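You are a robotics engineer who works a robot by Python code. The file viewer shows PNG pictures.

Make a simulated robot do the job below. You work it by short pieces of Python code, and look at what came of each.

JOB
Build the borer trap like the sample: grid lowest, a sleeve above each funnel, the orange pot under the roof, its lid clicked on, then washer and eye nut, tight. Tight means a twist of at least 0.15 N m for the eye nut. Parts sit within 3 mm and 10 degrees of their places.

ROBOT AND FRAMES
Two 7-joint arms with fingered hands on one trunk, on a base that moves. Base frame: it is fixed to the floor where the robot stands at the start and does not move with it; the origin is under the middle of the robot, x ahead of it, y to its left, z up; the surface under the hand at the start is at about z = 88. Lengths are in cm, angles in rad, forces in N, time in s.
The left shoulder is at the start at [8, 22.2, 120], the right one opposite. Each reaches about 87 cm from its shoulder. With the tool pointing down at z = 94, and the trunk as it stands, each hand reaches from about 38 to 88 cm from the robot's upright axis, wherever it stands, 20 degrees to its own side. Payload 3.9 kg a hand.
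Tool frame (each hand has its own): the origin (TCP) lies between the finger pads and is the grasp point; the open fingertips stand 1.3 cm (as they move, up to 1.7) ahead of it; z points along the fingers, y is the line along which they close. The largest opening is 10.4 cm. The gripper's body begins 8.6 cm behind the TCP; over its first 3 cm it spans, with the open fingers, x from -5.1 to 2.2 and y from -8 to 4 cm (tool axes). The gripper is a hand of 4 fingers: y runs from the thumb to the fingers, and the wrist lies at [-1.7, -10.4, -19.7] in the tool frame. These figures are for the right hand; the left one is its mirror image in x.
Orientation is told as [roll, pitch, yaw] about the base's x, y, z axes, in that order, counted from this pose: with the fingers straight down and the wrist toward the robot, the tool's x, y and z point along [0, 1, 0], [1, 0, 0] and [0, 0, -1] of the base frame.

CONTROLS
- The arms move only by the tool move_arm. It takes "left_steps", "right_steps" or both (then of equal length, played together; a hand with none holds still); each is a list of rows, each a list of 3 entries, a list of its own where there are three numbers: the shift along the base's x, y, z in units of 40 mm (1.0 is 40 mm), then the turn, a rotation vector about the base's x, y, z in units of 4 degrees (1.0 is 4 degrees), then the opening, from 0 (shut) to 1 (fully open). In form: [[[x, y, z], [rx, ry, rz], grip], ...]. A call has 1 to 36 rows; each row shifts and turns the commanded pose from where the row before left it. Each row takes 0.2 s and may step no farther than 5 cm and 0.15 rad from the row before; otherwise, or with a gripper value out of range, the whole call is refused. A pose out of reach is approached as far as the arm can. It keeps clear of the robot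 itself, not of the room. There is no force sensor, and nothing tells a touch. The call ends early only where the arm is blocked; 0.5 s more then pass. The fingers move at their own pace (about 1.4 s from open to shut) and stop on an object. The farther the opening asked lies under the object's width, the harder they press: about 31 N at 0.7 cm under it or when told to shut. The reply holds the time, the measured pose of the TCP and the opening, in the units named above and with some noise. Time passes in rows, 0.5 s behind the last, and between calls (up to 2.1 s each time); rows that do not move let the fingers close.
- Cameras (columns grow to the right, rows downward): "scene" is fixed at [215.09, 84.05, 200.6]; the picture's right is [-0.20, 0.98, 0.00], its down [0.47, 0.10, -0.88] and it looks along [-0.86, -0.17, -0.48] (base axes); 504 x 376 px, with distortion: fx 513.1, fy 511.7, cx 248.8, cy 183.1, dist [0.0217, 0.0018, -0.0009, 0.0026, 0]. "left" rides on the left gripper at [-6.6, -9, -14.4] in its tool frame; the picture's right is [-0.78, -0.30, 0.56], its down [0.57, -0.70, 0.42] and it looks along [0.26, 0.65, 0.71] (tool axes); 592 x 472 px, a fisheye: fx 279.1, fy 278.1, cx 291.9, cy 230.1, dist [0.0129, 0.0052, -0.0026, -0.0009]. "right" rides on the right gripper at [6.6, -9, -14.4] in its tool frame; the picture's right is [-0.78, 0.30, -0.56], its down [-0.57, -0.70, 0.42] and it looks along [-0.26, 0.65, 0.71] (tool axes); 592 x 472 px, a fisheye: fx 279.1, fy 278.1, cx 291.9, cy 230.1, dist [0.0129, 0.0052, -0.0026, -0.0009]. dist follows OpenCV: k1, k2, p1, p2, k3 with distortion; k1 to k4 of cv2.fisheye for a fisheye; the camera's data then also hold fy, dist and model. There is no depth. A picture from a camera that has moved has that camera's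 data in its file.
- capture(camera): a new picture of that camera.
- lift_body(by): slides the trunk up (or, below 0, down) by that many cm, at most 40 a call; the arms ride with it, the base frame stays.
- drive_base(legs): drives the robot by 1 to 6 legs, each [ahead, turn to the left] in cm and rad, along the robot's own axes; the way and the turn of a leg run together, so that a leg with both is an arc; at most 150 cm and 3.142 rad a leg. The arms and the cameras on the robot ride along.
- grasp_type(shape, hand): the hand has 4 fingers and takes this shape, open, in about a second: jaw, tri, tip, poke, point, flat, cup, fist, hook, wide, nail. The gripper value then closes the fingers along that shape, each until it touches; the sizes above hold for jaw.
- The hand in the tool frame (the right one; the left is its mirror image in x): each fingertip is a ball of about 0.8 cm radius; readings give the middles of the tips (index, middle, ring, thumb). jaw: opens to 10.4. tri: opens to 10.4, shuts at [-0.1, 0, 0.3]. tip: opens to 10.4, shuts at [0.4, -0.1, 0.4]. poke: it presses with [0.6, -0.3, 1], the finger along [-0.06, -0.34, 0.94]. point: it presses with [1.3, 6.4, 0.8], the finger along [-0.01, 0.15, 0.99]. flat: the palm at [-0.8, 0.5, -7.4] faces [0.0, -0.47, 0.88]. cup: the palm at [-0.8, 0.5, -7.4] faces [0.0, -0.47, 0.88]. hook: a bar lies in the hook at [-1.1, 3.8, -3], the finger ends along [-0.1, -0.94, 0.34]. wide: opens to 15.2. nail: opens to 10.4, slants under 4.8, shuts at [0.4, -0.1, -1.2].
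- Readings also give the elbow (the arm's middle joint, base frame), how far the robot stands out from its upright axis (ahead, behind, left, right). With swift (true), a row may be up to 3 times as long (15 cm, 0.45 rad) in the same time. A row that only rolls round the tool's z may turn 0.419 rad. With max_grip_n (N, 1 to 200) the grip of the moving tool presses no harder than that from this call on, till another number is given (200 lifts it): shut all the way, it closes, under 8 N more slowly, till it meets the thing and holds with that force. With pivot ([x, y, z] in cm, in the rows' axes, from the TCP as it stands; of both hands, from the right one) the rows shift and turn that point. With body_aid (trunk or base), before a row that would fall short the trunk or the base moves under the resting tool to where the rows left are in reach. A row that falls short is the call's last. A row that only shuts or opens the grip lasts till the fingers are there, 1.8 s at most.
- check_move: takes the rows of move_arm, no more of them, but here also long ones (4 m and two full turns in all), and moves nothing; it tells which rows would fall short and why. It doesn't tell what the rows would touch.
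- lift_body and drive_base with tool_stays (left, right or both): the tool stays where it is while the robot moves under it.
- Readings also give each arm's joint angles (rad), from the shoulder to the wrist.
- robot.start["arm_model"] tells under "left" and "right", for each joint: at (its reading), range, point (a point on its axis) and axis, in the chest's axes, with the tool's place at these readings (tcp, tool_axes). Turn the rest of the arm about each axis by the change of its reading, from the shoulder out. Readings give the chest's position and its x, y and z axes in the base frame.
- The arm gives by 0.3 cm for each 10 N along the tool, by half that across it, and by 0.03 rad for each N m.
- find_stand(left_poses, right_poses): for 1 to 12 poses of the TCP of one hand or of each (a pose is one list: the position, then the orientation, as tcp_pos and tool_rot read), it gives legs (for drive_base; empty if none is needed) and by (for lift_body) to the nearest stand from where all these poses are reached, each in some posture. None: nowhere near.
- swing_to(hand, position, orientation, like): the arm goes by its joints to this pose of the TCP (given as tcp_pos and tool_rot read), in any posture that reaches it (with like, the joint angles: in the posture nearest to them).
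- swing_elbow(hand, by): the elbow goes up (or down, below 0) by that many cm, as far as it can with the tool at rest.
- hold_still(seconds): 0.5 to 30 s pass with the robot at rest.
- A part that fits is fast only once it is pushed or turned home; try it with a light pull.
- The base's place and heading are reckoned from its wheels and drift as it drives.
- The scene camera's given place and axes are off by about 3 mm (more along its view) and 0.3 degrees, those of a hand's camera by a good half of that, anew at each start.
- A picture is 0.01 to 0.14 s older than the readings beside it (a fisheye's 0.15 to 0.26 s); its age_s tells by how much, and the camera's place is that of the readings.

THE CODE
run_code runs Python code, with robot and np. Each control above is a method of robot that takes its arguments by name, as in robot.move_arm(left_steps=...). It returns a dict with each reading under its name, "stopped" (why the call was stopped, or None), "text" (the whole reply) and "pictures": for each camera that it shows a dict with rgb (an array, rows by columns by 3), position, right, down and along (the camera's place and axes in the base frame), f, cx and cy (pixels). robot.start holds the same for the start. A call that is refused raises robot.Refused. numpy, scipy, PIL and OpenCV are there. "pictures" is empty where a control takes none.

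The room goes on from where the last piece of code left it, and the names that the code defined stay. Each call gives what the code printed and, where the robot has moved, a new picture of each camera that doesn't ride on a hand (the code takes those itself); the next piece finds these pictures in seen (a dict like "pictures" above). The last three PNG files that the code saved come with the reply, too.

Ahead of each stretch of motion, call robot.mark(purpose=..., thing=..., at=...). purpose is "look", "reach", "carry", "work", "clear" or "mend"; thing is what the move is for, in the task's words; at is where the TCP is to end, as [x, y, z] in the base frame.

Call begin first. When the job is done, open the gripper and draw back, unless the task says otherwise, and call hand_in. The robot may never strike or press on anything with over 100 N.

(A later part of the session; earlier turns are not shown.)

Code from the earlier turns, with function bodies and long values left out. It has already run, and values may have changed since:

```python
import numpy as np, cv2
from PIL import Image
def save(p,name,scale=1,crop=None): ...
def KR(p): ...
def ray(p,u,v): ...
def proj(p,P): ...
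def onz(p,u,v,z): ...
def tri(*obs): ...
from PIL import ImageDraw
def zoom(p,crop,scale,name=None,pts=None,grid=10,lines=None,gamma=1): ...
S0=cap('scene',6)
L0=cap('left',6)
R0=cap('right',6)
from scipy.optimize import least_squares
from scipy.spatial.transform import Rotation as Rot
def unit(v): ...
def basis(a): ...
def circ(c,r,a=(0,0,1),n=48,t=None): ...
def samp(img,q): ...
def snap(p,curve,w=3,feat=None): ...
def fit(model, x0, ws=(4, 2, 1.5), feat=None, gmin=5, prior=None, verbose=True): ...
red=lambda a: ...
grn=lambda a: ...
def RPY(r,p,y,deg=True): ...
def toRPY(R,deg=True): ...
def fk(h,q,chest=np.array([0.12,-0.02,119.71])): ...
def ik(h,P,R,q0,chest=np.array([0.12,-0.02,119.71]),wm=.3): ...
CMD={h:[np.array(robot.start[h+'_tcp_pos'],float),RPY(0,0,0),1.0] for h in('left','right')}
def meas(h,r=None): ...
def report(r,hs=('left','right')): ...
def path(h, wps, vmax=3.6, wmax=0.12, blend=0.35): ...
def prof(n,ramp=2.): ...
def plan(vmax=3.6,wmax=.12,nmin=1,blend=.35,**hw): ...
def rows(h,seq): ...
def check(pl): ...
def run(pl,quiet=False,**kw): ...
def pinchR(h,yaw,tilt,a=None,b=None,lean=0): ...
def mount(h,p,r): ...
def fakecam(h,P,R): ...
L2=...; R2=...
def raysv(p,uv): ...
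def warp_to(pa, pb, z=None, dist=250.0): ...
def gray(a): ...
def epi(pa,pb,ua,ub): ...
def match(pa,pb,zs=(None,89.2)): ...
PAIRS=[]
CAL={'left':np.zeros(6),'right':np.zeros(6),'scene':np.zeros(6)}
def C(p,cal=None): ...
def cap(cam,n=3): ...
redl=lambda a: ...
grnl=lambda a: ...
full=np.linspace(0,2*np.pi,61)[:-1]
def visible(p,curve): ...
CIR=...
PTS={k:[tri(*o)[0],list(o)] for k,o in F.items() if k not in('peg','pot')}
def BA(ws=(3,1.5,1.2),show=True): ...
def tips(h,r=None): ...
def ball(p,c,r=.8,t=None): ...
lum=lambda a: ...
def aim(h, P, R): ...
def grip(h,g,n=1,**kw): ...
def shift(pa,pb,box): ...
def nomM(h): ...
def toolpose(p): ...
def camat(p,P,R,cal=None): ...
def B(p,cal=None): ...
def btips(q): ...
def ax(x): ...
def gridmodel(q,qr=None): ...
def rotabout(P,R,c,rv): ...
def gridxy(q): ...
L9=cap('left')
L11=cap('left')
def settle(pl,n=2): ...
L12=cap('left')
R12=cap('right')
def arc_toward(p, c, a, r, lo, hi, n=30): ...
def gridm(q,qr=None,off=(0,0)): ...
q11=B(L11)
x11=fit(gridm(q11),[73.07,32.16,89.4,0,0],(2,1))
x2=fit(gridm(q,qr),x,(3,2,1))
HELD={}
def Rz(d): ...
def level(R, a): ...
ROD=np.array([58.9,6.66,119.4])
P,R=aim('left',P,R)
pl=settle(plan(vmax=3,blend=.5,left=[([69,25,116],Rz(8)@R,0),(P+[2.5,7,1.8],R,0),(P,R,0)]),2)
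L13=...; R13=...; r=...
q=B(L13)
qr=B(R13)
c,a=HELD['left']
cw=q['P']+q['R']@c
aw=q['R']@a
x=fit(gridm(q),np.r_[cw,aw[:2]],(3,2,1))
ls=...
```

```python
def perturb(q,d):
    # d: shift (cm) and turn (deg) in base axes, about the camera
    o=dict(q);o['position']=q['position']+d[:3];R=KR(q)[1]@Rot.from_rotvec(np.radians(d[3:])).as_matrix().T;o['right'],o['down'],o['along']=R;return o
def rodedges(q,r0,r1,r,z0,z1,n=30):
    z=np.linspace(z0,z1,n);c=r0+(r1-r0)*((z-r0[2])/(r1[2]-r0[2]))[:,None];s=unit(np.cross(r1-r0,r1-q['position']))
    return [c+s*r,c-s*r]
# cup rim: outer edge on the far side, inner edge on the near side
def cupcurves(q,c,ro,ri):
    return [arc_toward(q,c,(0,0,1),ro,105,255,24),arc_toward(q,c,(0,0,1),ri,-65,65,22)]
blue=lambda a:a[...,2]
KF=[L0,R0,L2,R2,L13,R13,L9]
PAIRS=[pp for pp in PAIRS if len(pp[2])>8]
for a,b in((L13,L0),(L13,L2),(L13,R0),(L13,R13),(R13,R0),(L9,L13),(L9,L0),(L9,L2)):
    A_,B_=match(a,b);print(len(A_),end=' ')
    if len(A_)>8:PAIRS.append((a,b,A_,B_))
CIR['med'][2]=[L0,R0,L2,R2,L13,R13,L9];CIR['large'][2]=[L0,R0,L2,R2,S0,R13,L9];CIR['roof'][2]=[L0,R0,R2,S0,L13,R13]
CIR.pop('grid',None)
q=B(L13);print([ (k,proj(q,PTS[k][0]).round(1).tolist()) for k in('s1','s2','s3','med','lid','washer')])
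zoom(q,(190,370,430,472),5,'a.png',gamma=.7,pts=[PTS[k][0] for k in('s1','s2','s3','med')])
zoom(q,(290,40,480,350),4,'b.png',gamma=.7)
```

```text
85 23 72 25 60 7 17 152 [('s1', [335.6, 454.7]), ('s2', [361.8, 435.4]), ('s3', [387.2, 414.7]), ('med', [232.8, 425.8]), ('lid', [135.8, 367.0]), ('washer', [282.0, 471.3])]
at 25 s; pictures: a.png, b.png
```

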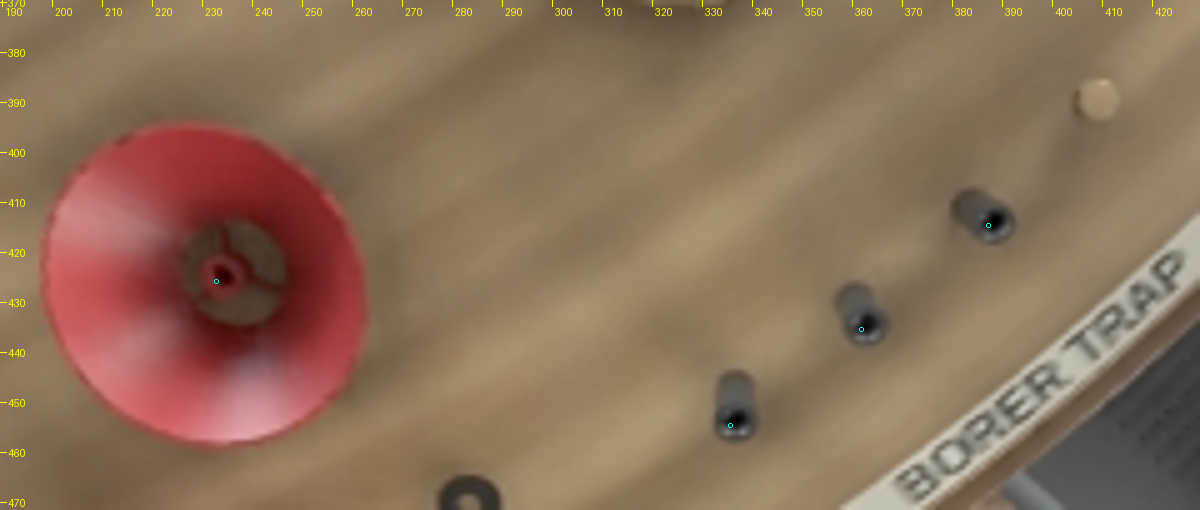

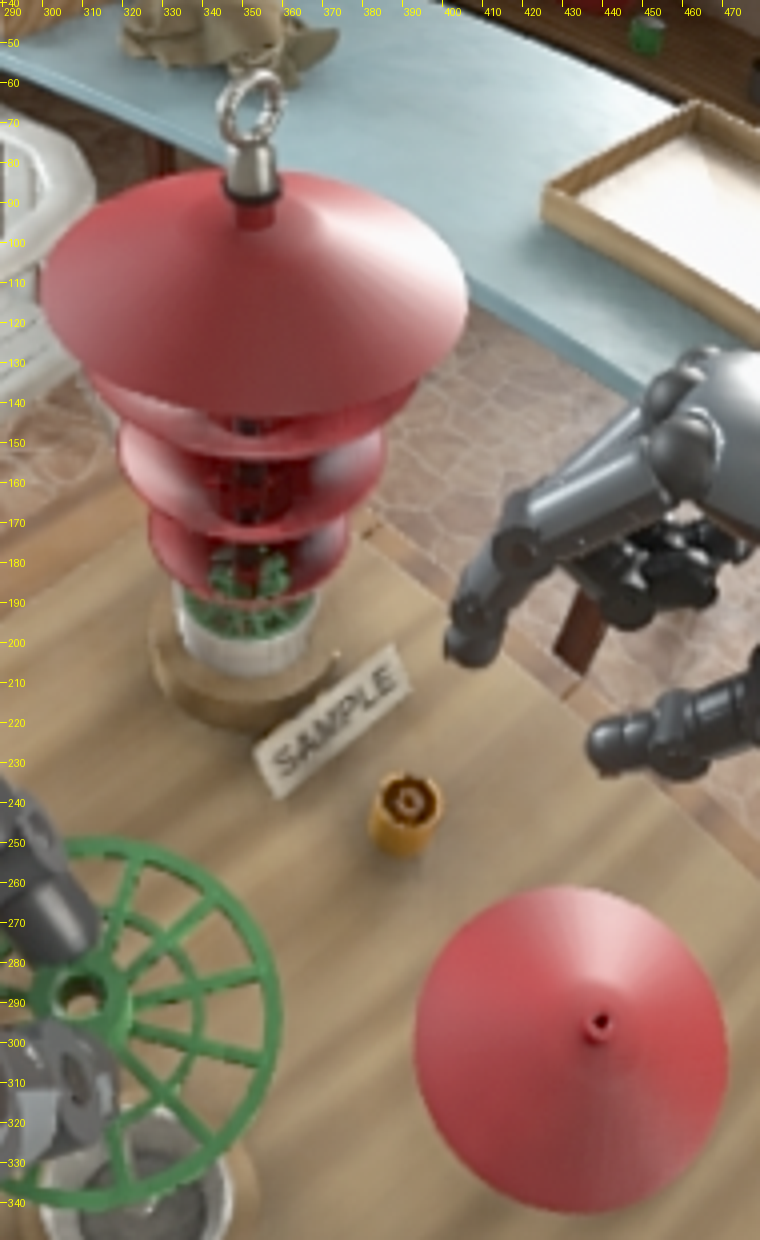

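```python
PTS['s1'][1].append((L13,336.7,453.2));PTS['s2'][1].append((L13,363.0,434.0));PTS['s3'][1].append((L13,388.3,413.4));PTS['med'][1].append((L13,234.0,424.5))
PTS['pot']=[np.array([63.1,-15.1,92.5]),[(L0,556.3,126.5),(R0,232.3,330.3),(L13,391.8,239.8)]]
PTS['roofhub']=[np.array([50,-12.7,93.3]),[(R0,195.5,384),(L13,439.3,294.8)]]
PTS['rodtop'][1]=[(L0,515.7,78.7),(R0,142,228.8),(R13,135.3,107.3)]
for k in('grid','collar','large'):PTS.pop(k,None)
CIR['sroof']=[np.array([76.3,-17.6,114.2,8.]),redl,[L13,S0]]
def mk_items():
    it=[]  # (name, picture, curve function, feature, weight)
    for k,(x,ft,pics) in CIR.items():
        for p in pics: it.append((k,p,(lambda q,x:[circ(x[:3],x[3],t=full)]),ft,.6))
    for p in(L0,R0,R2,R13,L13): it.append(('cup',p,(lambda q,x,p=p:cupcurves(q,x[:3],x[3],x[4]) if p is not L13 else [arc_toward(q,x[:3],(0,0,1),x[3],-70,70,24)]),blue,.5))
    for p,z0,z1 in((L0,99,116.5),(R0,103,116),(R2,99.5,116.5),(R13,99.5,116.5)):
        it.append(('rod',p,(lambda q,x,z0=z0,z1=z1:rodedges(q,np.array([x[0],x[1],95.]),np.array([x[2],x[3],119.4]),x[4],z0,z1)),None,.5))
    return it
OBJ={k:v[0] for k,v in CIR.items()};OBJ['cup']=np.array([58.95,6.68,95.3,3.75,3.5]);OBJ['rod']=np.array([58.93,6.66,58.93,6.66,.3])
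DP={}
def BA2(kf,ws=(2.5,1.5,1.2),items=None):
    items=items or mk_items();cams=list(CAL);ok_=list(OBJ);pk=list(PTS)
    base={id(p):toolpose(p) for p in kf}
    def unpack(x):
        cal={c:x[6*i:6*i+6] for i,c in enumerate(cams)};o=18;ob={}
        for k in ok_:n=len(OBJ[k]);ob[k]=x[o:o+n];o+=n
        ps={k:x[o+3*i:o+3*i+3] for i,k in enumerate(pk)};o+=3*len(pk)
        dp={id(p):x[o+6*i:o+6*i+6] for i,p in enumerate(kf)}
        Q={id(p):perturb(camat(p,*base[id(p)],cal),dp[id(p)]) for p in kf};Q[id(S0)]=C(S0,cal)
        return cal,ob,ps,dp,Q
    x=np.concatenate([CAL[c] for c in cams]+[OBJ[k] for k in ok_]+[PTS[k][0] for k in pk]+[DP.get(id(p),np.zeros(6)) for p in kf])
    for w in ws:
        cal,ob,ps,dp,Q=unpack(x);E=[]
        for k,p,f,ft,wt in items:
            q=Q[id(p)];e=[];
            for cv in f(q,ob[k]):
                ee,N,g=snap(q,cv,w if k!='rod' else min(w,1.2),ft);e.append((ee,N,(g>(5 if ft else 3))&visible(q,cv)))
            E.append([np.concatenate(z) for z in zip(*e)])
        def parts(x):
            cal,ob,ps,dp,Q=unpack(x)
            a=[((proj(Q[id(p)],np.concatenate(f(Q[id(p)],ob[k])))-e)*N).sum(1)[ok] for (k,p,f,ft,wt),(e,N,ok) in zip(items,E)]
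            b=[epi(Q[id(pa)],Q[id(pb)],A,B_) for pa,pb,A,B_ in PAIRS]
            c=[proj(Q[id(p)],ps[k])-[u,v] for k in pk for p,u,v in PTS[k][1]]
            d=[cal[n]/np.array([.15,.15,.3,.18,.18,.18] if n!='scene' else [.3,.3,.6,.3,.3,.3]) for n in cams]+[v/np.array([.07,.07,.07,.06,.06,.06]) for v in dp.values()]
            d.append((ob['rod'][:2]-ob['cup'][:2])/.02)
            return a,b,c,d
        W=np.concatenate([np.full(ok.sum(),it[4]) for it,(e,N,ok) in zip(items,E)])
        def res(x):
            a,b,c,d=parts(x);r=np.concatenate([np.concatenate(a)/.25,np.concatenate(b)/.25,np.concatenate(c)/.35])
            r=np.sign(r)*np.sqrt(2.25*np.log1p(r*r/2.25));r[:len(W)]*=W
            return np.r_[r,np.concatenate(d)]
        r=least_squares(res,x,max_nfev=8);x=r.x
    cal,ob,ps,dp,Q=unpack(x);CAL.update(cal);OBJ.update(ob);DP.update(dp)
    for k in pk:PTS[k][0]=ps[k]
    sd=np.sqrt(np.diag(np.linalg.inv(r.jac.T@r.jac)));a,b,c,d=parts(x)
    for i,n in enumerate(cams):print(n,CAL[n],'sd',sd[6*i:6*i+6])
    print('edges',[(it[0],it[1]['cam'][0],len(v),round(float(np.median(abs(v))),2)) for it,v in zip(items,a) if len(v)])
    print('epi',[round(float(np.median(abs(v))),2) for v in b],'pts',np.round(np.median(np.abs(c)),2))
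    for p in kf:print('dp',p['cam'],dp[id(p)])
    for k in ok_:print(k,ob[k])
    for k in pk:print(k,ps[k])
    return Q
import time;t0=time.time();Q=BA2(KF);print(time.time()-t0)
x=OBJ['rod'];qr=Q[id(R13)];q=Q[id(L13)]
ls=rodedges(qr,np.array([x[0],x[1],95.]),np.array([x[2],x[3],119.4]),x[4],95,119.4)+cupcurves(qr,OBJ['cup'][:3],*OBJ['cup'][3:])
zoom(qr,(70,90,160,220),8,'a.png',lines=ls,gamma=.8);zoom(qr,(60,220,150,350),8,'b.png',lines=ls,gamma=.8)
zoom(q,(285,300,365,375),10,'c.png',lines=[circ(OBJ['cup'][:3],OBJ['cup'][3]),circ(OBJ['cup'][:3],OBJ['cup'][4])])
```

```text
left [ 0.1   0.04  0.4   0.13  0.02 -0.08] sd [0.09 0.11 0.11 0.06 0.06 0.06]
right [ 0.1  -0.01 -0.31  0.25 -0.09  0.01] sd [0.1  0.09 0.11 0.07 0.06 0.06]
scene [ 0.27 -0.09 -0.11  0.06  0.04  0.32] sd [0.24 0.23 0.33 0.07 0.07 0.12]
edges [('med', 'l', 60, 0.2), ('med', 'r', 60, 0.11), ('med', 'l', 32, 0.17), ('med', 'r', 33, 0.09), ('med', 'l', 60, 0.16), ('med', 'r', 35, 0.09), ('med', 'l', 21, 0.11), ('large', 'l', 60, 0.16), ('large', 'r', 53, 0.17), ('large', 'l', 60, 0.15), ('large', 'r', 48, 0.1), ('large', 's', 56, 0.1), ('large', 'r', 50, 0.11), ('large', 'l', 55, 0.11), ('small', 'l', 60, 0.11), ('small', 's', 55, 0.2), ('roof', 'l', 27, 0.06), ('roof', 'r', 58, 0.09), ('roof', 'r', 26, 0.08), ('roof', 's', 54, 0.13), ('roof', 'l', 58, 0.09), ('roof', 'r', 26, 0.1), ('sroof', 'l', 48, 0.13), ('sroof', 's', 47, 0.35), ('cup', 'l', 45, 0.16), ('cup', 'r', 46, 0.15), ('cup', 'r', 46, 0.14), ('cup', 'r', 46, 0.11), ('rod', 'l', 57, 0.26), ('rod', 'r', 52, 0.32), ('rod', 'r', 41, 0.19), ('rod', 'r', 42, 0.2)]
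epi [0.28, 0.23, 0.27, 0.42, 0.29, 0.21, 0.47, 0.34, 0.25, 0.23, 0.16, 0.24] pts 0.11
dp left [ 0.05 -0.03  0.02 -0.06 -0.03 -0.01]
dp right [-0.02  0.03  0.   -0.04 -0.    0.04]
dp left [ 0.01 -0.01 -0.02  0.03  0.03  0.02]
dp right [ 0.02 -0.08  0.02  0.02  0.01  0.01]
dp left [-0.08  0.05 -0.03  0.03 -0.04  0.01]
dp right [-0.01  0.04  0.    0.01  0.03 -0.04]
dp left [ 0.02 -0.01  0.01  0.    0.03 -0.04]
med [57.48 28.51 92.8   5.79]
large [79.94  8.15 92.71  6.76]
small [42.95 35.52 92.59  4.79]
roof [ 49.56 -12.92  89.06   7.98]
sroof [ 75.85 -17.59 114.14   7.94]
cup [58.71  6.67 95.02  3.82  3.35]
rod [58.68  6.69 58.66  6.64  0.32]
lid [78.26 39.47 90.32]
med [57.53 28.47 90.35]
washer [45.87 27.43 89.46]
s1 [43.43 17.7  93.5 ]
s2 [43.08 12.7  93.46]
s3 [42.75  7.72 93.46]
rodtop [ 58.68   6.62 119.35]
pot [ 63.15 -15.35  92.11]
roofhub [ 49.67 -13.01  92.32]
58.64494037628174
at 25 s; pictures: a.png, b.png, c.png
```

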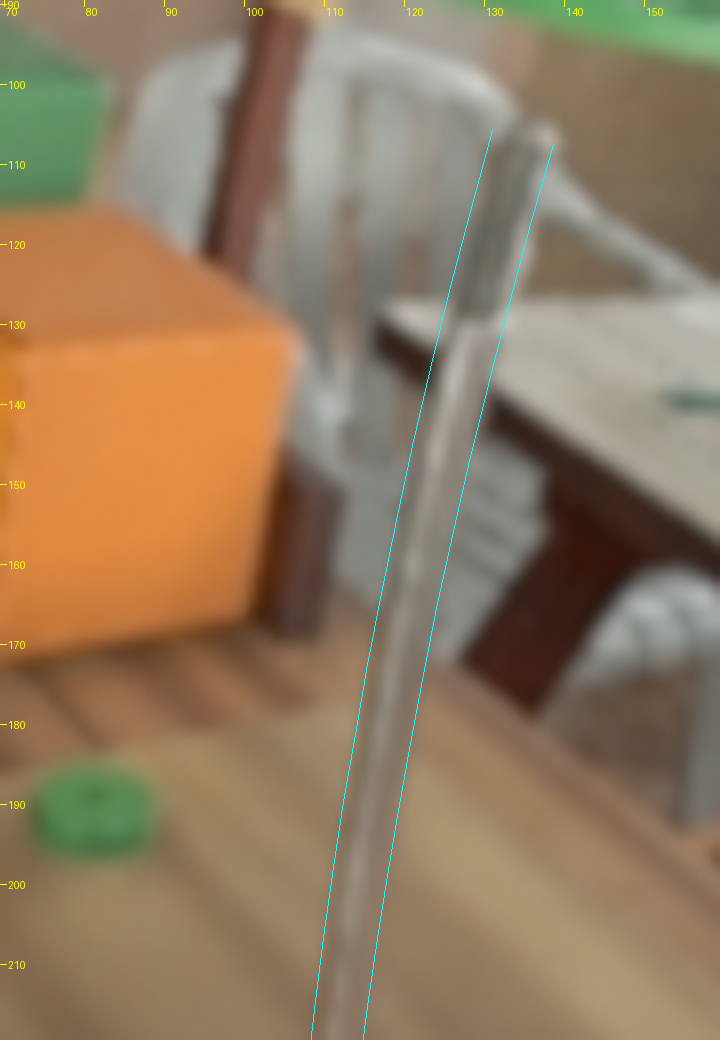

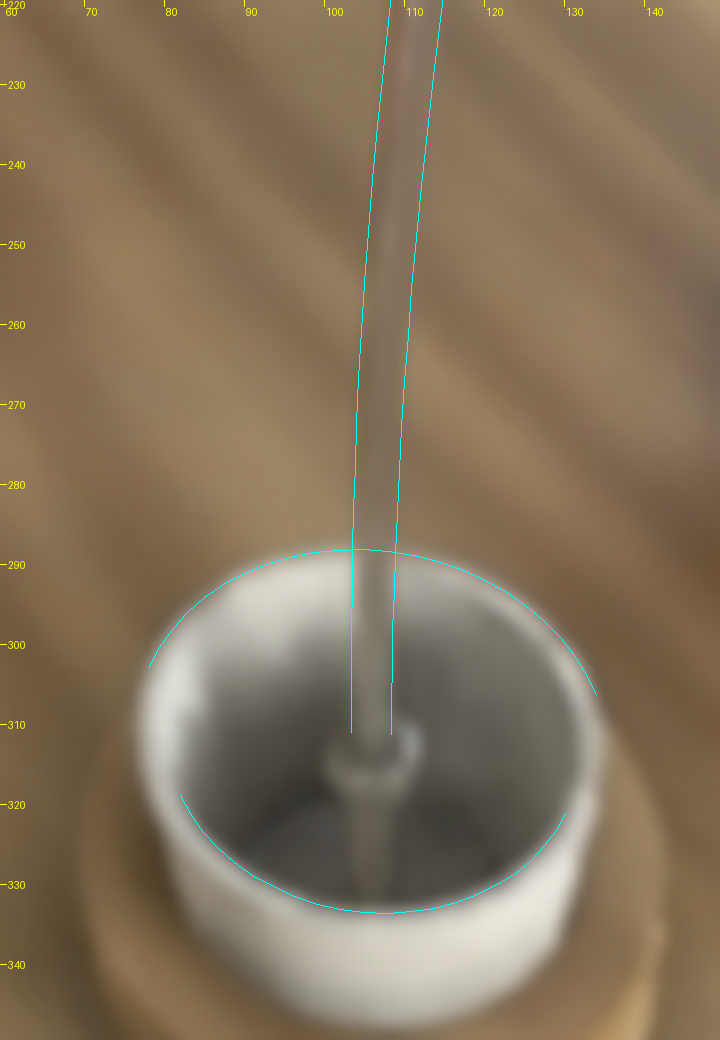

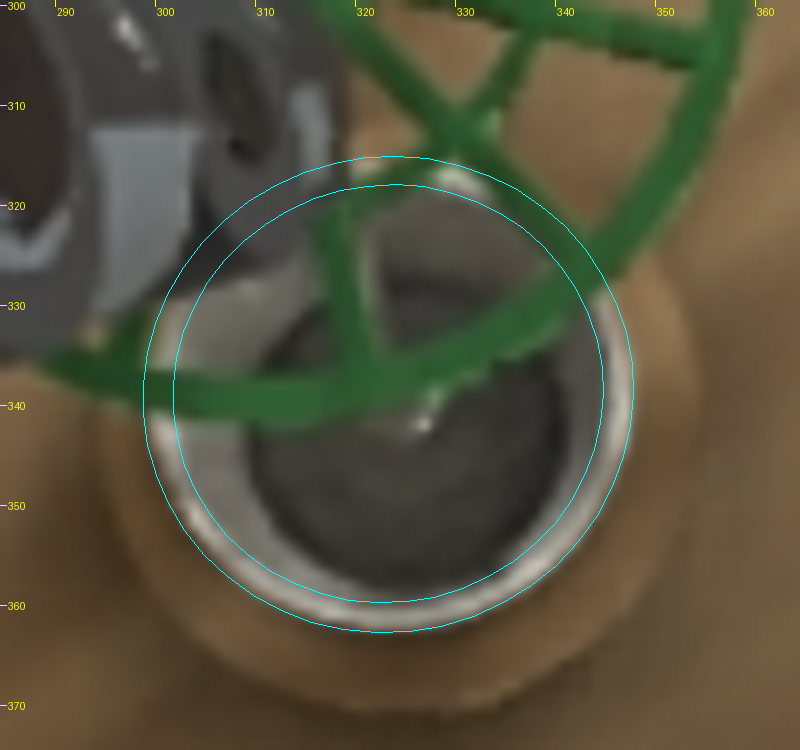

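```python
from scipy.spatial import ConvexHull
def frame(a):
    a=unit(a);e1=unit(np.array([1.,0,0])-a*a[0]);return np.stack([e1,np.cross(a,e1),a],1)
def hullsamples(q,c,a,prof,step=2.):
    th=np.linspace(0,2*np.pi,121)[:-1];Fm=frame(a)
    idx=np.repeat(np.arange(len(prof)),len(th));T=np.tile(th,len(prof));pr=np.array(prof)
    X=c+np.stack([pr[idx,0]*np.cos(T),pr[idx,0]*np.sin(T),pr[idx,1]],1)@Fm.T
    d=unit(X.mean(0)-q['position']);e1,e2=basis(d);V=X-q['position'];uv=np.stack([V@e1,V@e2],1)/(V@d)[:,None]*279
    h=ConvexHull(uv).vertices;h=np.r_[h,h[0]];L=np.r_[0,np.cumsum(np.linalg.norm(np.diff(uv[h],axis=0),axis=1))]
    s=np.arange(0,L[-1],step);k=np.searchsorted(L,s,'right')-1;lam=(s-L[k])/(L[k+1]-L[k])
    return (idx[h[k]],T[h[k]],idx[h[k+1]],T[h[k+1]],lam)
def hullpts(S,c,a,prof):
    i,t,j,u,l=S;pr=np.array(prof);f=lambda i,t:np.stack([pr[i,0]*np.cos(t),pr[i,0]*np.sin(t),pr[i,1]],1)
    return c+((1-l)[:,None]*f(i,t)+l[:,None]*f(j,u))@frame(a).T
def fitrev(views,prof,x0,ws=(4,2,1.3),prior=None,draw=None,gmin=4,pts=()):
    # views: (picture, component index, feature, keep(uv,objpts,inner colour,outer colour)); x=[c,ax,ay,extra...]
    x=np.array(x0,float)
    for w in ws:
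        O=[]
        for q,ci,ft,keep in views:
            S=hullsamples(q,x[:3],ax(x),prof(x)[ci]);cv=hullpts(S,x[:3],ax(x),prof(x)[ci]);e,N,g=snap(q,cv,w,ft)
            u=proj(q,cv);N=N*np.sign(((u-u.mean(0))*N).sum(1))[:,None]
            cin=samp(q['rgb'],e-2*N);cout=samp(q['rgb'],e+2*N);ob=(cv-x[:3])@frame(ax(x))
            ok=(g>gmin)&(np.hypot(e[:,0]-292,e[:,1]-230)<312)&keep(e,ob,cin,cout)
            O.append((S,e,N,ok))
        def parts(x): return [((proj(v[0],hullpts(S,x[:3],ax(x),prof(x)[v[1]]))-e)*N).sum(1)[ok] for v,(S,e,N,ok) in zip(views,O)]
        def res(x):
            r=np.concatenate(parts(x))/.25;r=np.sign(r)*np.sqrt(2.25*np.log1p(r*r/2.25))*.6
            o=[r]+[(proj(q,x[:3]+ax(x)*h)-[u,v])/sg for q,h,u,v,sg in pts]
            return np.concatenate(o+([np.atleast_1d(prior(x))] if prior else []))
        r=least_squares(res,x);x=r.x
    sd=np.sqrt(np.diag(np.linalg.pinv(r.jac.T@r.jac)))
    print('fit',np.round(x,3).tolist(),'sd',np.round(sd,3).tolist(),[(len(v),round(float(np.median(abs(v))),2)) for v in parts(x) if len(v)])
    if draw:
        ims=[];done=[]
        for q,*_ in views:
            if any(q is d for d in done):continue
            done.append(q);cvs=[hullpts(hullsamples(q,x[:3],ax(x),pf),x[:3],ax(x),pf) for pf in prof(x)];cvs=[np.r_[c,c[:1]] for c in cvs]
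            cvs+=draw(q,x) if callable(draw) else []
            u=np.concatenate([proj(q,c) for c in cvs]);lo=np.maximum(u.min(0)-12,0).astype(int);hi=np.minimum(u.max(0)+12,q['rgb'].shape[1::-1]).astype(int)
            sc=int(max(2,min(12,800//max(hi-lo))))
            im=zoom(q,(lo[0],lo[1],hi[0],hi[1]),sc,lines=cvs,gamma=.7);d=ImageDraw.Draw(im)
            for v,(S,e,N,ok) in zip(views,O):
                if v[0] is q:
                    for uu in e[ok]:X,Y=(uu-lo+.5)*sc;d.ellipse([X-1,Y-1,X+1,Y+1],fill='yellow')
            ims.append(im)
        out=Image.new('RGB',(sum(i.width for i in ims),max(i.height for i in ims)));o=0
        for i in ims:out.paste(i,(o,0));o+=i.width
        out.save('fit.png')
    return x
ROD=np.array([58.67,6.66,119.4])
def roddraw(q,x): return rodedges(q,ROD-[0,0,24],ROD,.3,ROD[2]-3,ROD[2],5)
isg=lambda c:(c[:,1]>c[:,0]*1.1)&(c[:,1]>c[:,2]*1.1)
gprof=lambda x:[[(x[5],0),(x[5],x[6])],[(.8,x[6]),(.8,x[7])]]
kg=lambda e,ob,ci,co:isg(ci)&~isg(co)
q=Q[id(L13)];qr=Q[id(R13)]
x=fitrev([(q,0,grnl,kg),(qr,0,grnl,kg),(qr,1,grnl,kg)],gprof,[58.55,6.4,121.1,0,0,3.3,.35,1.4],prior=lambda x:[(x[6]-.35)/.1],draw=roddraw,pts=[(q,1.4,309.3,289.3,.7)])
print('off',x[:3]-ROD)
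```

```text
fit [58.282, 6.542, 121.075, 0.025, 0.014, 3.263, 0.326, 1.431] sd [0.008, 0.006, 0.021, 0.005, 0.005, 0.007, 0.039, 0.028] [(99, 0.13), (60, 0.13), (10, 0.18)]
off [-0.39 -0.12  1.67]
at 25 s; pictures: fit.png
```

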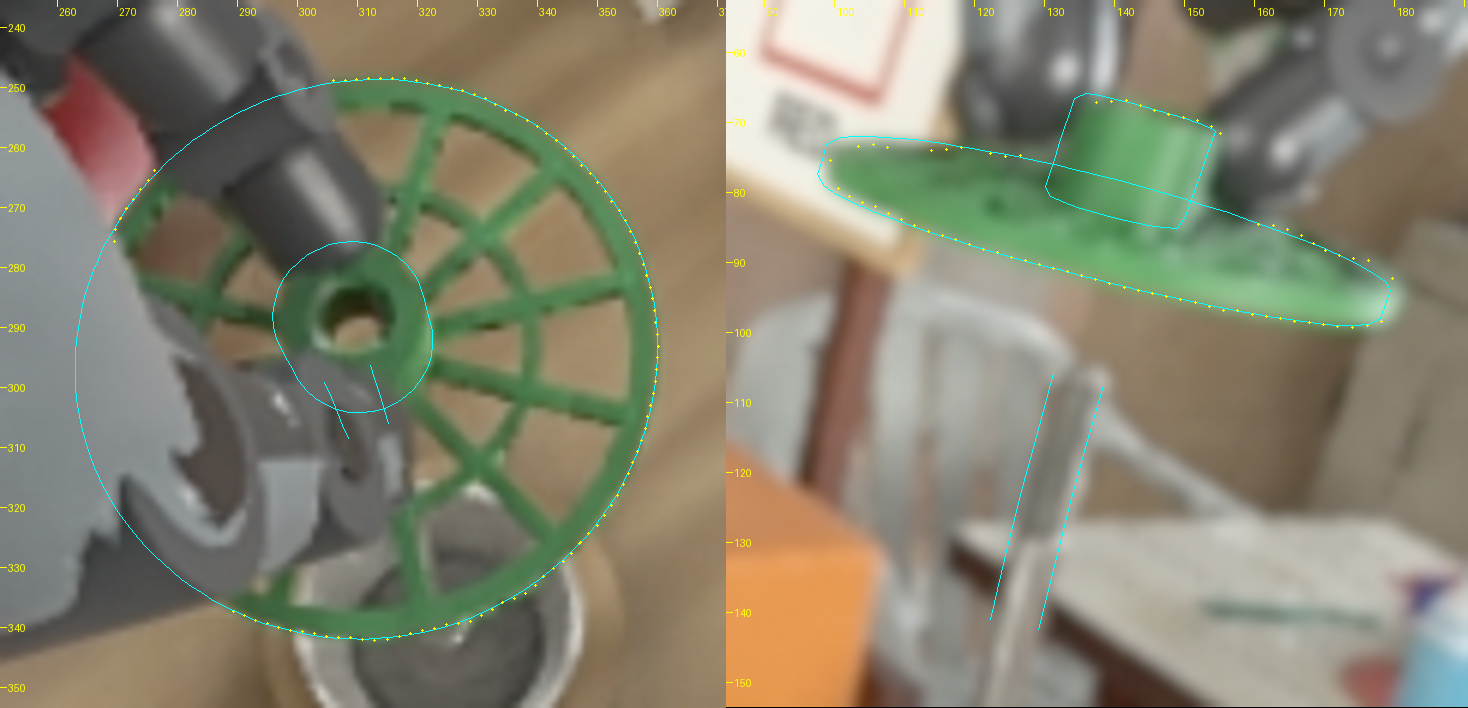

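```python
KQ=[Q[id(p)] for p in KF]
STATIC={'med':redl,'large':redl,'small':redl,'roof':redl,'sroof':redl}
def loc(p,rod=(100,116.5),cup=True,verbose=True,nk=4):
    q0=B(p);prs=[]
    ks=[k for k in KQ if np.linalg.norm(k['position']-q0['position'])>5]
    ks=sorted(ks,key=lambda k:np.linalg.norm(k['position']-q0['position'])/60-np.dot(k['along'],q0['along']))[:nk]
    for k in ks:
        A,B_=match(q0,k)
        if len(A)>6:prs.append((k,A,B_))
    def curves(q):
        o=[(circ(OBJ[k][:3],OBJ[k][3],t=full),ft,.6,2) for k,ft in STATIC.items()]
        if cup:o+=[(c,blue,.5,1.5) for c in cupcurves(q,OBJ['cup'][:3],*OBJ['cup'][3:])]
        if rod:o+=[(c,None,.6,1.3) for c in rodedges(q,ROD-[0,0,24],ROD,.32,*rod)]
        return o
    d=np.zeros(6)
    for it in range(3):
        q=perturb(q0,d);cs=curves(q);E=[]
        for cv,ft,wt,w in cs:
            e,N,g=snap(q,cv,w*(1.5 if it==0 else .8),ft);E.append((e,N,(g>(6 if ft else 3))&visible(q,cv)))
        W=np.concatenate([np.full(e[2].sum(),c[2]) for c,e in zip(cs,E)]+[np.ones(len(A)) for k,A,B_ in prs])
        def parts(d):
            q=perturb(q0,d)
            return [((proj(q,c[0])-e)*N).sum(1)[ok] for c,(e,N,ok) in zip(cs,E)]+[epi(q,k,A,B_) for k,A,B_ in prs]
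        def res(d):
            r=np.concatenate(parts(d))/.25;r=np.sign(r)*np.sqrt(2.25*np.log1p(r*r/2.25))*W
            return np.r_[r,d/np.array([.08,.08,.08,.07,.07,.07])]
        r=least_squares(res,d);d=r.x
    if verbose:print('loc',p['cam'],d,'sd',np.sqrt(np.diag(np.linalg.inv(r.jac.T@r.jac))),[(len(v),round(float(np.median(abs(v))),2)) for v in parts(d) if len(v)>3])
    return perturb(q0,d)
def fitrev(views,prof,x0,ws=(4,2,1.3),prior=None,draw=None,gmin=4,pts=(),slack=None):
    x=np.array(x0,float);nx=len(x);qs=[]
    for v in views:
        if not any(v[0] is d for d in qs):qs.append(v[0])
    qi=lambda q:[i for i,d in enumerate(qs) if d is q][0]
    sl=np.repeat(slack if slack is not None else [.5]*len(qs),2);x=np.r_[x,np.zeros(2*len(qs))]
    def sh(q,x):
        o=dict(q);i=nx+2*qi(q);o['cx']=q['cx']+x[i];o['cy']=q['cy']+x[i+1];return o
    for w in ws:
        O=[]
        for q,ci,ft,keep in views:
            q=sh(q,x);S=hullsamples(q,x[:3],ax(x),prof(x)[ci]);cv=hullpts(S,x[:3],ax(x),prof(x)[ci]);e,N,g=snap(q,cv,w,ft)
            u=proj(q,cv);N=N*np.sign(((u-u.mean(0))*N).sum(1))[:,None]
            cin=samp(q['rgb'],e-2*N);cout=samp(q['rgb'],e+2*N);ob=(cv-x[:3])@frame(ax(x))
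            ok=(g>gmin)&(np.hypot(e[:,0]-292,e[:,1]-230)<312)&keep(e,ob,cin,cout)
            O.append((S,e,N,ok))
        def parts(x): return [((proj(sh(v[0],x),hullpts(S,x[:3],ax(x),prof(x)[v[1]]))-e)*N).sum(1)[ok] for v,(S,e,N,ok) in zip(views,O)]
        def res(x):
            r=np.concatenate(parts(x))/.25;r=np.sign(r)*np.sqrt(2.25*np.log1p(r*r/2.25))*.6
            o=[r,x[nx:]/sl]+[(proj(sh(q,x),x[:3]+ax(x)*(h(x) if callable(h) else h))-[u,v])/sg for q,h,u,v,sg in pts]
            return np.concatenate(o+([np.atleast_1d(prior(x))] if prior else []))
        r=least_squares(res,x);x=r.x
    sd=np.sqrt(np.diag(np.linalg.pinv(r.jac.T@r.jac)))
    print('fit',np.round(x[:nx],3).tolist(),'px',x[nx:],'sd',np.round(sd[:nx],3).tolist(),[(len(v),round(float(np.median(abs(v))),2)) for v in parts(x) if len(v)])
    if draw:
        ims=[]
        for q0 in qs:
            q=sh(q0,x);cvs=[hullpts(hullsamples(q,x[:3],ax(x),pf),x[:3],ax(x),pf) for pf in prof(x)];cvs=[np.r_[c,c[:1]] for c in cvs]
            cvs+=draw(q,x) if callable(draw) else []
            u=np.concatenate([proj(q,c) for c in cvs]);lo=np.maximum(u.min(0)-14,0).astype(int);hi=np.minimum(u.max(0)+14,q['rgb'].shape[1::-1]).astype(int)
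            sc=int(max(2,min(12,800//max(hi-lo))))
            im=zoom(q,(lo[0],lo[1],hi[0],hi[1]),sc,lines=cvs,gamma=.7);d=ImageDraw.Draw(im)
            for v,(S,e,N,ok) in zip(views,O):
                if v[0] is q0:
                    for uu in e[ok]:X,Y=(uu-lo+.5)*sc;d.ellipse([X-1,Y-1,X+1,Y+1],fill='yellow')
            ims.append(im)
        out=Image.new('RGB',(sum(i.width for i in ims),max(i.height for i in ims)));o=0
        for i in ims:out.paste(i,(o,0));o+=i.width
        out.save('fit.png')
    return x[:nx]
def fitgrid(q,qr,x0):
    return fitrev([(q,0,grnl,kg),(qr,0,grnl,kg),(qr,1,grnl,kg)],gprof,x0,prior=lambda x:[(x[6]-.33)/.05,(x[7]-1.4)/.05],draw=roddraw,slack=[.8,.2])
x=fitgrid(q,qr,x);print('off',x[:3]-ROD)
def correct(h,x,target):
    # command that brings the part's point x[:3] to target and its axis upright
    P,R,g=CMD[h];a=ax(x);k=np.cross(a,[0,0,1.]);Qm=Rot.from_rotvec(k).as_matrix();Pm=meas(h)[0]
    return P+(np.array(target)+Qm@(Pm-x[:3])-Pm),Qm@R
P,R=correct('left',x,ROD+[0,0,.7])
r=run(settle(plan(vmax=.6,left=[(P,R,0)]),2))
L14=cap('left',4);R14=cap('right',4);q=loc(L14,rod=None);qr=loc(R14)
x=fitgrid(q,qr,np.r_[ROD+[0,0,.7],0,0,x[5:]]);print('off',x[:3]-ROD,r['left_fingertips'])
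```

```text
fit [58.392, 6.473, 121.097, 0.014, 0.014, 3.276, 0.274, 1.398] px [0.3  1.7  0.13 0.03] sd [0.041, 0.04, 0.023, 0.004, 0.004, 0.007, 0.028, 0.022] [(100, 0.12), (68, 0.14), (10, 0.16)]
off [-0.28 -0.19  1.7 ]
left t 26.4 pos [ 59.56   7.32 121.43] rpy [-22.4    9.   -21.43] w 1.01 err [-0.15 -0.06 -0.02] [-0.29  0.04 -0.06] q [ 1.24  0.83 -0.48  1.68  1.47 -1.63  0.79]
loc left [-0.    0.06 -0.03 -0.    0.04  0.04] sd [0.01 0.03 0.01 0.03 0.01 0.01] [(60, 0.14), (60, 0.11), (52, 0.14), (4, 0.24), (65, 0.28), (110, 0.19), (18, 0.34), (24, 0.3)]
loc right [-0.03  0.05  0.02  0.01  0.01 -0.03] sd [0.01 0.02 0.02 0.02 0.02 0.02] [(38, 0.1), (53, 0.13), (26, 0.09), (24, 0.2), (22, 0.08), (23, 0.26), (23, 0.31), (43, 0.25), (19, 0.4), (34, 0.23), (15, 0.43)]
fit [58.85, 6.754, 119.886, 0.002, 0.01, 3.27, 0.299, 1.371] px [-0.01  1.44  0.11  0.  ] sd [0.041, 0.04, 0.024, 0.004, 0.004, 0.007, 0.027, 0.023] [(100, 0.1), (65, 0.19), (10, 0.32)]
off [0.18 0.09 0.49] [[-0.69, 0.66, 0.33], [1.11, -0.19, -5.73], [3.03, -0.33, -6.22], [-0.01, -1.78, 0.3]]
at 26 s; pictures: scene, fit.png
```

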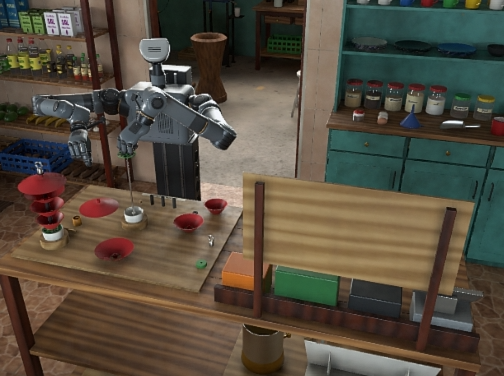

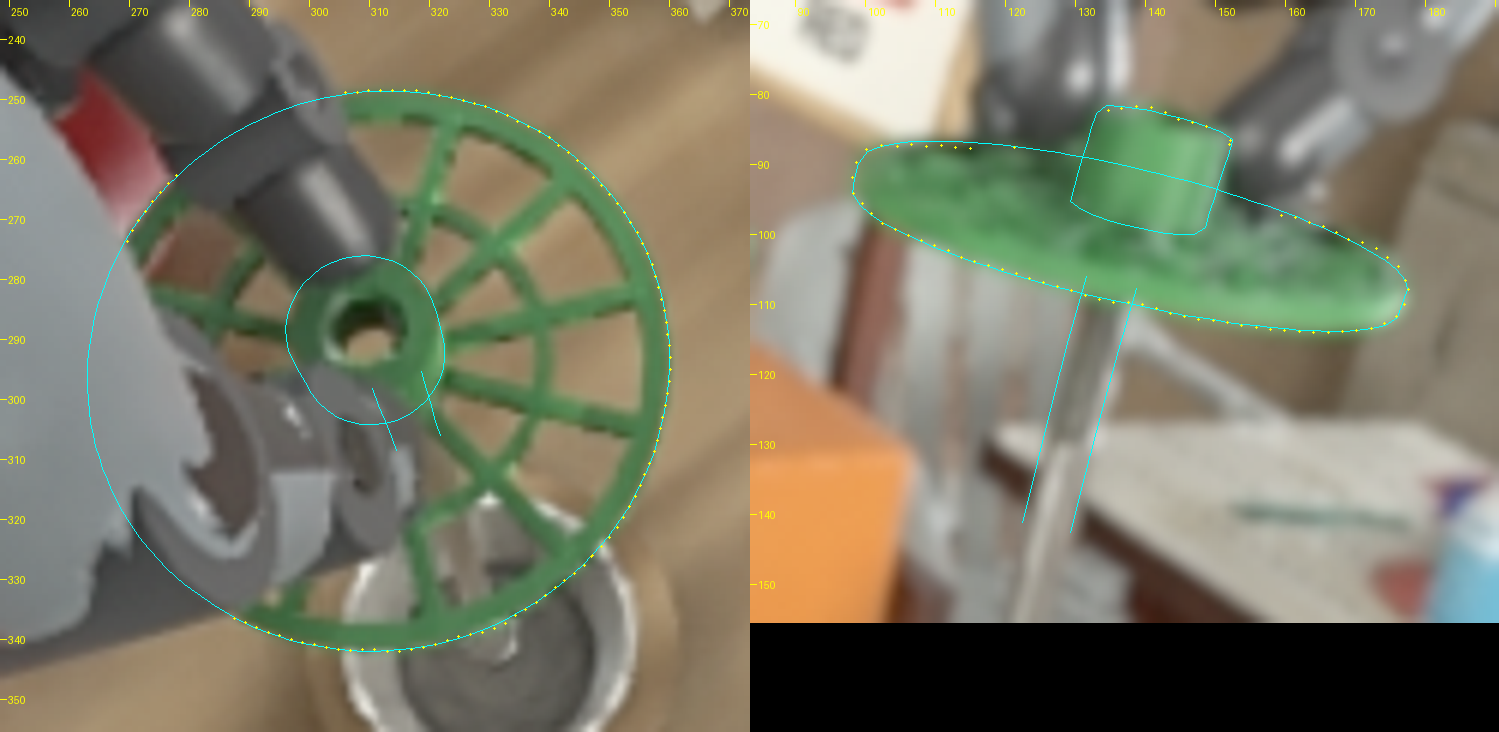

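```python
P,R=correct('left',x,ROD+[0,0,.4])
r=run({'left':[(P,R,0)]*4})
L15=cap('left',4);R15=cap('right',4);q=loc(L15,rod=(97,103));qr=loc(R15)
x=fitgrid(q,qr,np.r_[ROD+[0,0,.4],0,0,x[5:]]);print('off',x[:3]-ROD)
```

```text
left t 27.3 pos [ 59.6    7.26 121.24] rpy [-21.43   9.11 -21.26] w 1.01 err [ 0.07 -0.02 -0.13] [ 0.08 -0.09 -0.04] q [ 1.25  0.83 -0.49  1.69  1.46 -1.64  0.79]
loc left [-0.06 -0.01  0.04 -0.06 -0.02 -0.01] sd [0.01 0.02 0.01 0.02 0.01 0.01] [(60, 0.11), (60, 0.13), (49, 0.17), (4, 0.93), (60, 0.37), (105, 0.16), (18, 0.28), (31, 0.28)]
loc right [-0.03  0.04  0.04 -0.    0.03 -0.03] sd [0.01 0.02 0.02 0.03 0.02 0.02] [(39, 0.1), (52, 0.13), (27, 0.15), (24, 0.18), (22, 0.1), (18, 0.19), (18, 0.36), (56, 0.26), (21, 0.32), (32, 0.19), (16, 0.23)]
fit [58.772, 6.641, 119.797, -0.004, -0.004, 3.273, 0.3, 1.39] px [-0.03  1.72  0.12  0.  ] sd [0.041, 0.04, 0.025, 0.004, 0.004, 0.007, 0.028, 0.022] [(100, 0.1), (66, 0.21), (10, 0.13)]
off [ 0.1  -0.02  0.4 ]
at 27 s; pictures: scene, fit.png
```

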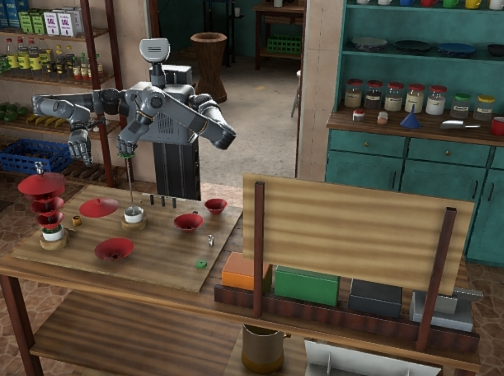

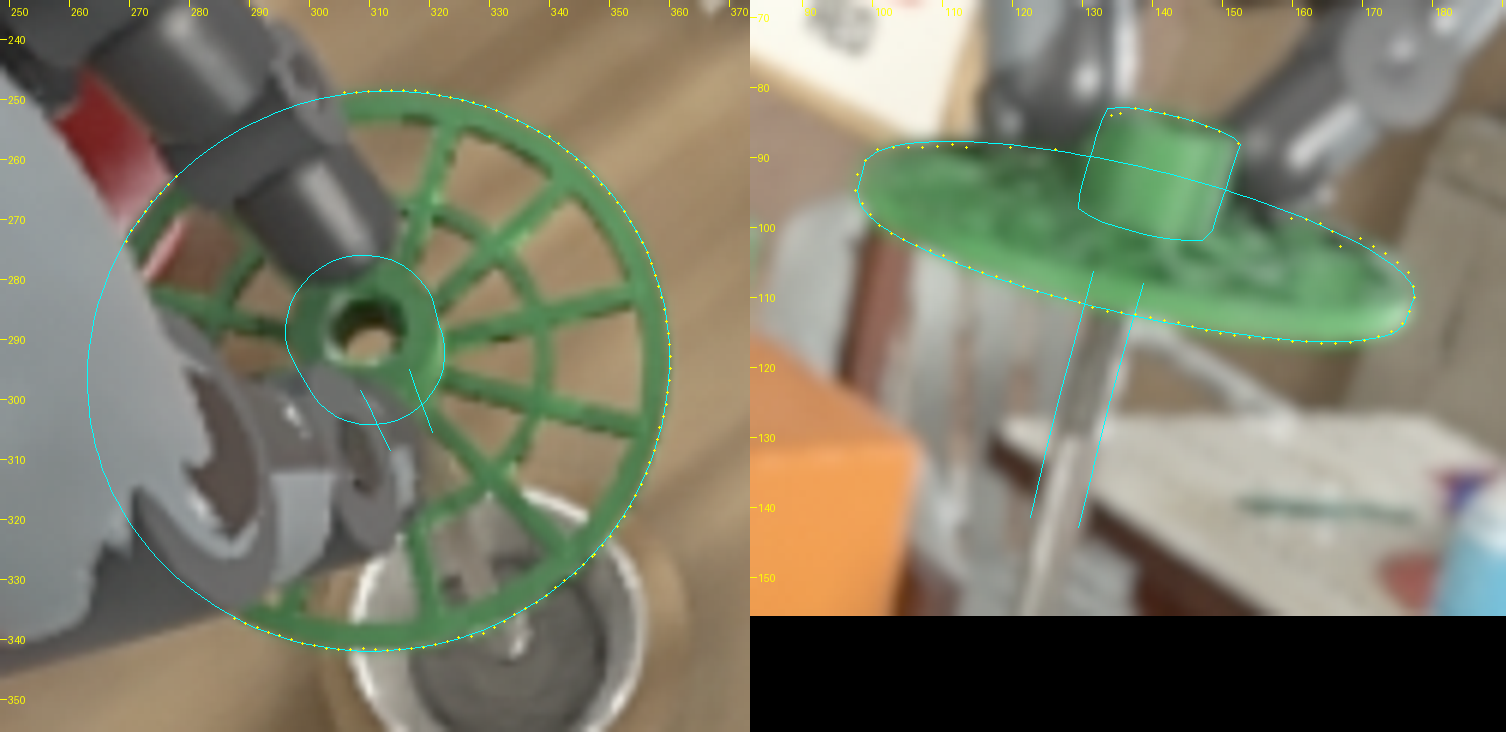

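```python
P,R,_=CMD['left'];P1=P+[-.08,.02,0]
r=run({'left':[(P1,R,0)]+[(P1-[0,0,.3*k],R,0) for k in range(1,6)]+[(P1-[0,0,1.5],R,0)]})
L16=cap('left',4);R16=cap('right',4);q=loc(L16,rod=None);qr=loc(R16,rod=(100,115))
x=fitgrid(q,qr,np.r_[ROD+[0,0,-1.1],0,0,x[5:]]);print('off',x[:3]-ROD,r['left_fingertips'])
zoom(q,(290,270,330,310),16,'a.png',gamma=.7,lines=[circ(ROD,.3)])
```

```text
left t 28.8 pos [ 59.36   7.18 119.68] rpy [-21.43   9.11 -21.26] w 1.01 err [-0.09 -0.12 -0.19] [ 0.08 -0.09 -0.04] q [ 1.21  0.84 -0.5   1.73  1.45 -1.62  0.79]
loc left [ 0.08  0.1   0.24 -0.06 -0.09  0.  ] sd [0.01 0.02 0.01 0.02 0.01 0.01] [(60, 0.13), (59, 0.09), (50, 0.19), (4, 0.82), (62, 0.23), (95, 0.27), (28, 0.27), (34, 0.24)]
loc right [-0.03  0.05  0.03  0.01  0.03 -0.03] sd [0.01 0.02 0.02 0.02 0.02 0.02] [(39, 0.1), (53, 0.13), (26, 0.11), (24, 0.21), (22, 0.07), (22, 0.23), (20, 0.21), (49, 0.24), (20, 0.38), (37, 0.21), (15, 0.44)]
fit [58.696, 6.695, 118.442, 0.0, 0.012, 3.26, 0.324, 1.374] px [0.17 1.26 0.1  0.  ] sd [0.041, 0.041, 0.027, 0.005, 0.005, 0.008, 0.027, 0.023] [(100, 0.09), (61, 0.13), (9, 0.19)]
off [ 0.03  0.03 -0.96] [[-0.69, 0.66, 0.33], [1.11, -0.19, -5.73], [3.03, -0.33, -6.22], [-0.01, -1.78, 0.3]]
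at 29 s; pictures: scene, fit.png, a.png
```

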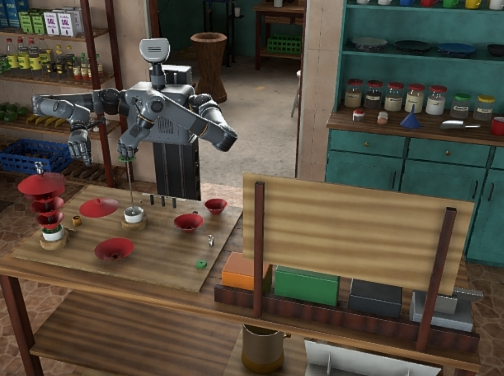

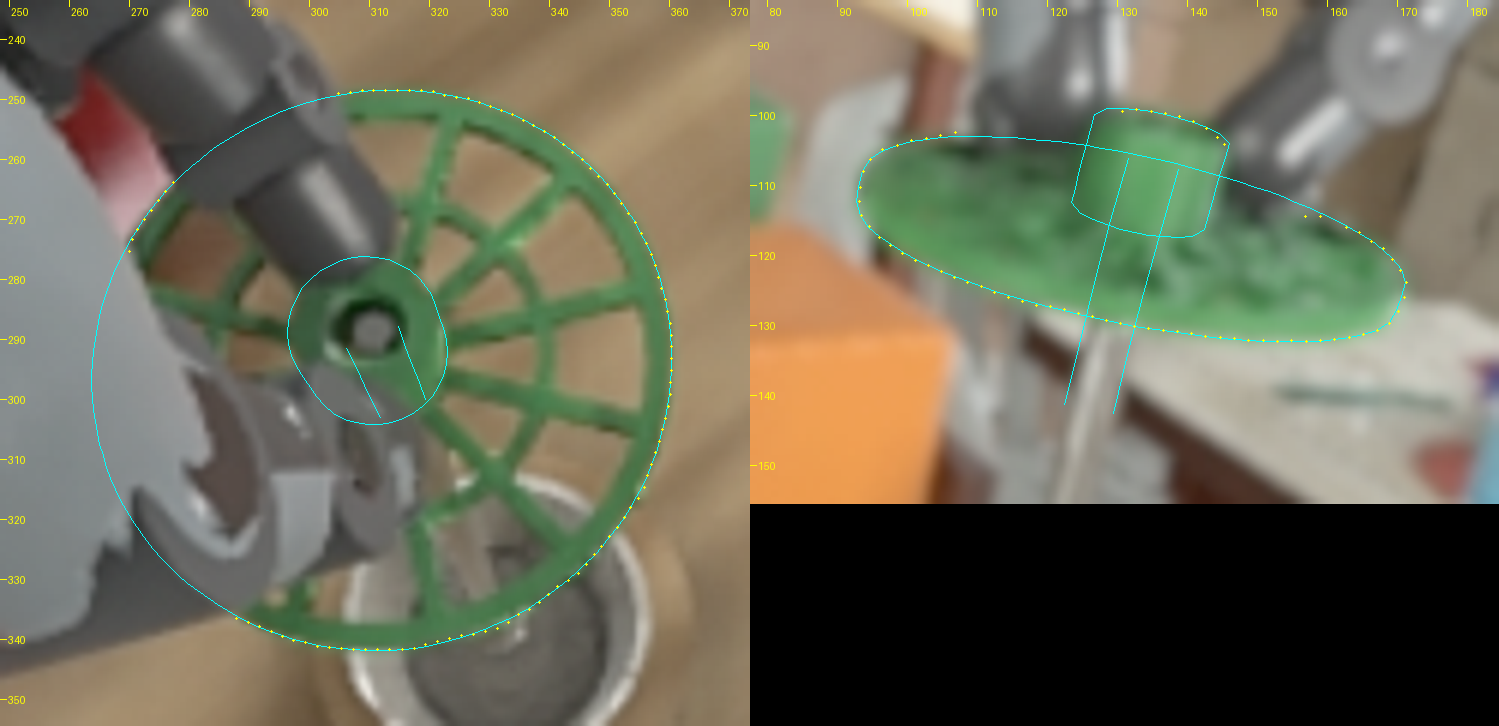

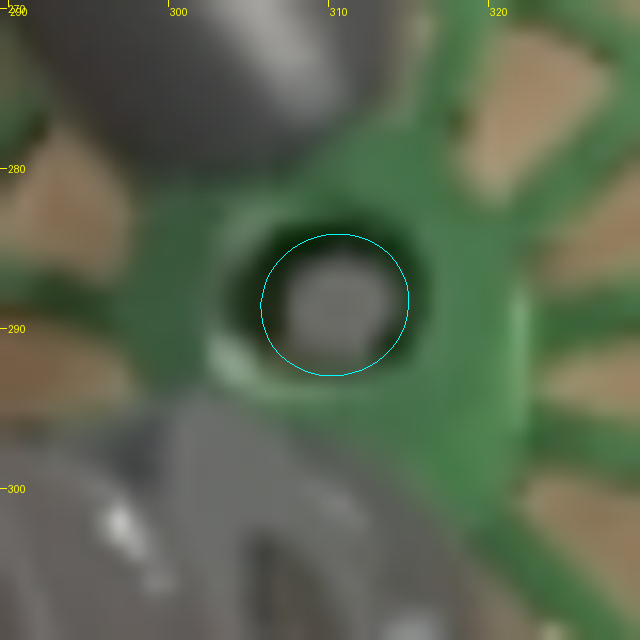

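```python
P,R,_=CMD['left'];Pn=P-[0,0,118.44-95.3]
robot.mark(purpose='carry',thing='grid',at=list(Pn))
pl=settle(plan(vmax=1.3,left=[(Pn,R,0)]),2);r=check(pl)
if 'every row' in r['text']:
    r=run(pl);print(r['left_fingertips'])
    L17=cap('left',4);R17=cap('right',4);q=loc(L17,rod=None,cup=False);qr=loc(R17,rod=(104,116),cup=False)
    x=fitgrid(q,qr,np.r_[ROD[:2],95.3,0,0,x[5:]]);print('off',x[:3]-ROD)
    save(L17,'l.png',2);save(R17,'r.png',2)
```

```text
rows 22 every row is in reach
left fingertips at the last pose, as now bent (base frame): [[59.8, 6.3, 96.4], [61.1, 10.0, 101.4], [61.6, 11.9, 101.3], [57.7, 7.8, 96.6]]
left t 33.3 pos [59.43  7.3  96.38] rpy [-21.43   9.11 -21.26] w 1.02 err [-0.02  0.   -0.35] [ 0.08 -0.09 -0.04] q [ 0.78  0.81 -0.67  1.83  1.16 -1.24  0.7 ]
[[-0.69, 0.66, 0.33], [1.11, -0.19, -5.73], [3.03, -0.33, -6.22], [-0.01, -1.78, 0.3]]
loc left [-0.05  0.11  0.08  0.02  0.02  0.03] sd [0.01 0.02 0.01 0.03 0.01 0.02] [(13, 0.17), (27, 0.16), (59, 0.18), (29, 0.22), (31, 0.26), (29, 0.27), (7, 0.1)]
loc right [ 0.1  -0.02 -0.01  0.1   0.11 -0.06] sd [0.01 0.02 0.03 0.03 0.02 0.02] [(39, 0.36), (51, 0.16), (25, 0.25), (21, 0.35), (30, 0.28), (43, 0.24), (17, 0.37), (32, 0.15), (15, 0.65)]
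fit [58.646, 6.84, 95.01, -0.004, -0.016, 3.295, 0.312, 1.382] px [ 0.87  1.13  0.11 -0.13] sd [0.045, 0.042, 0.075, 0.01, 0.007, 0.015, 0.043, 0.049] [(99, 0.09), (55, 0.18), (7, 0.77)]
off [ -0.02   0.18 -24.39]
at 33 s; pictures: scene, fit.png, l.png, r.png
```

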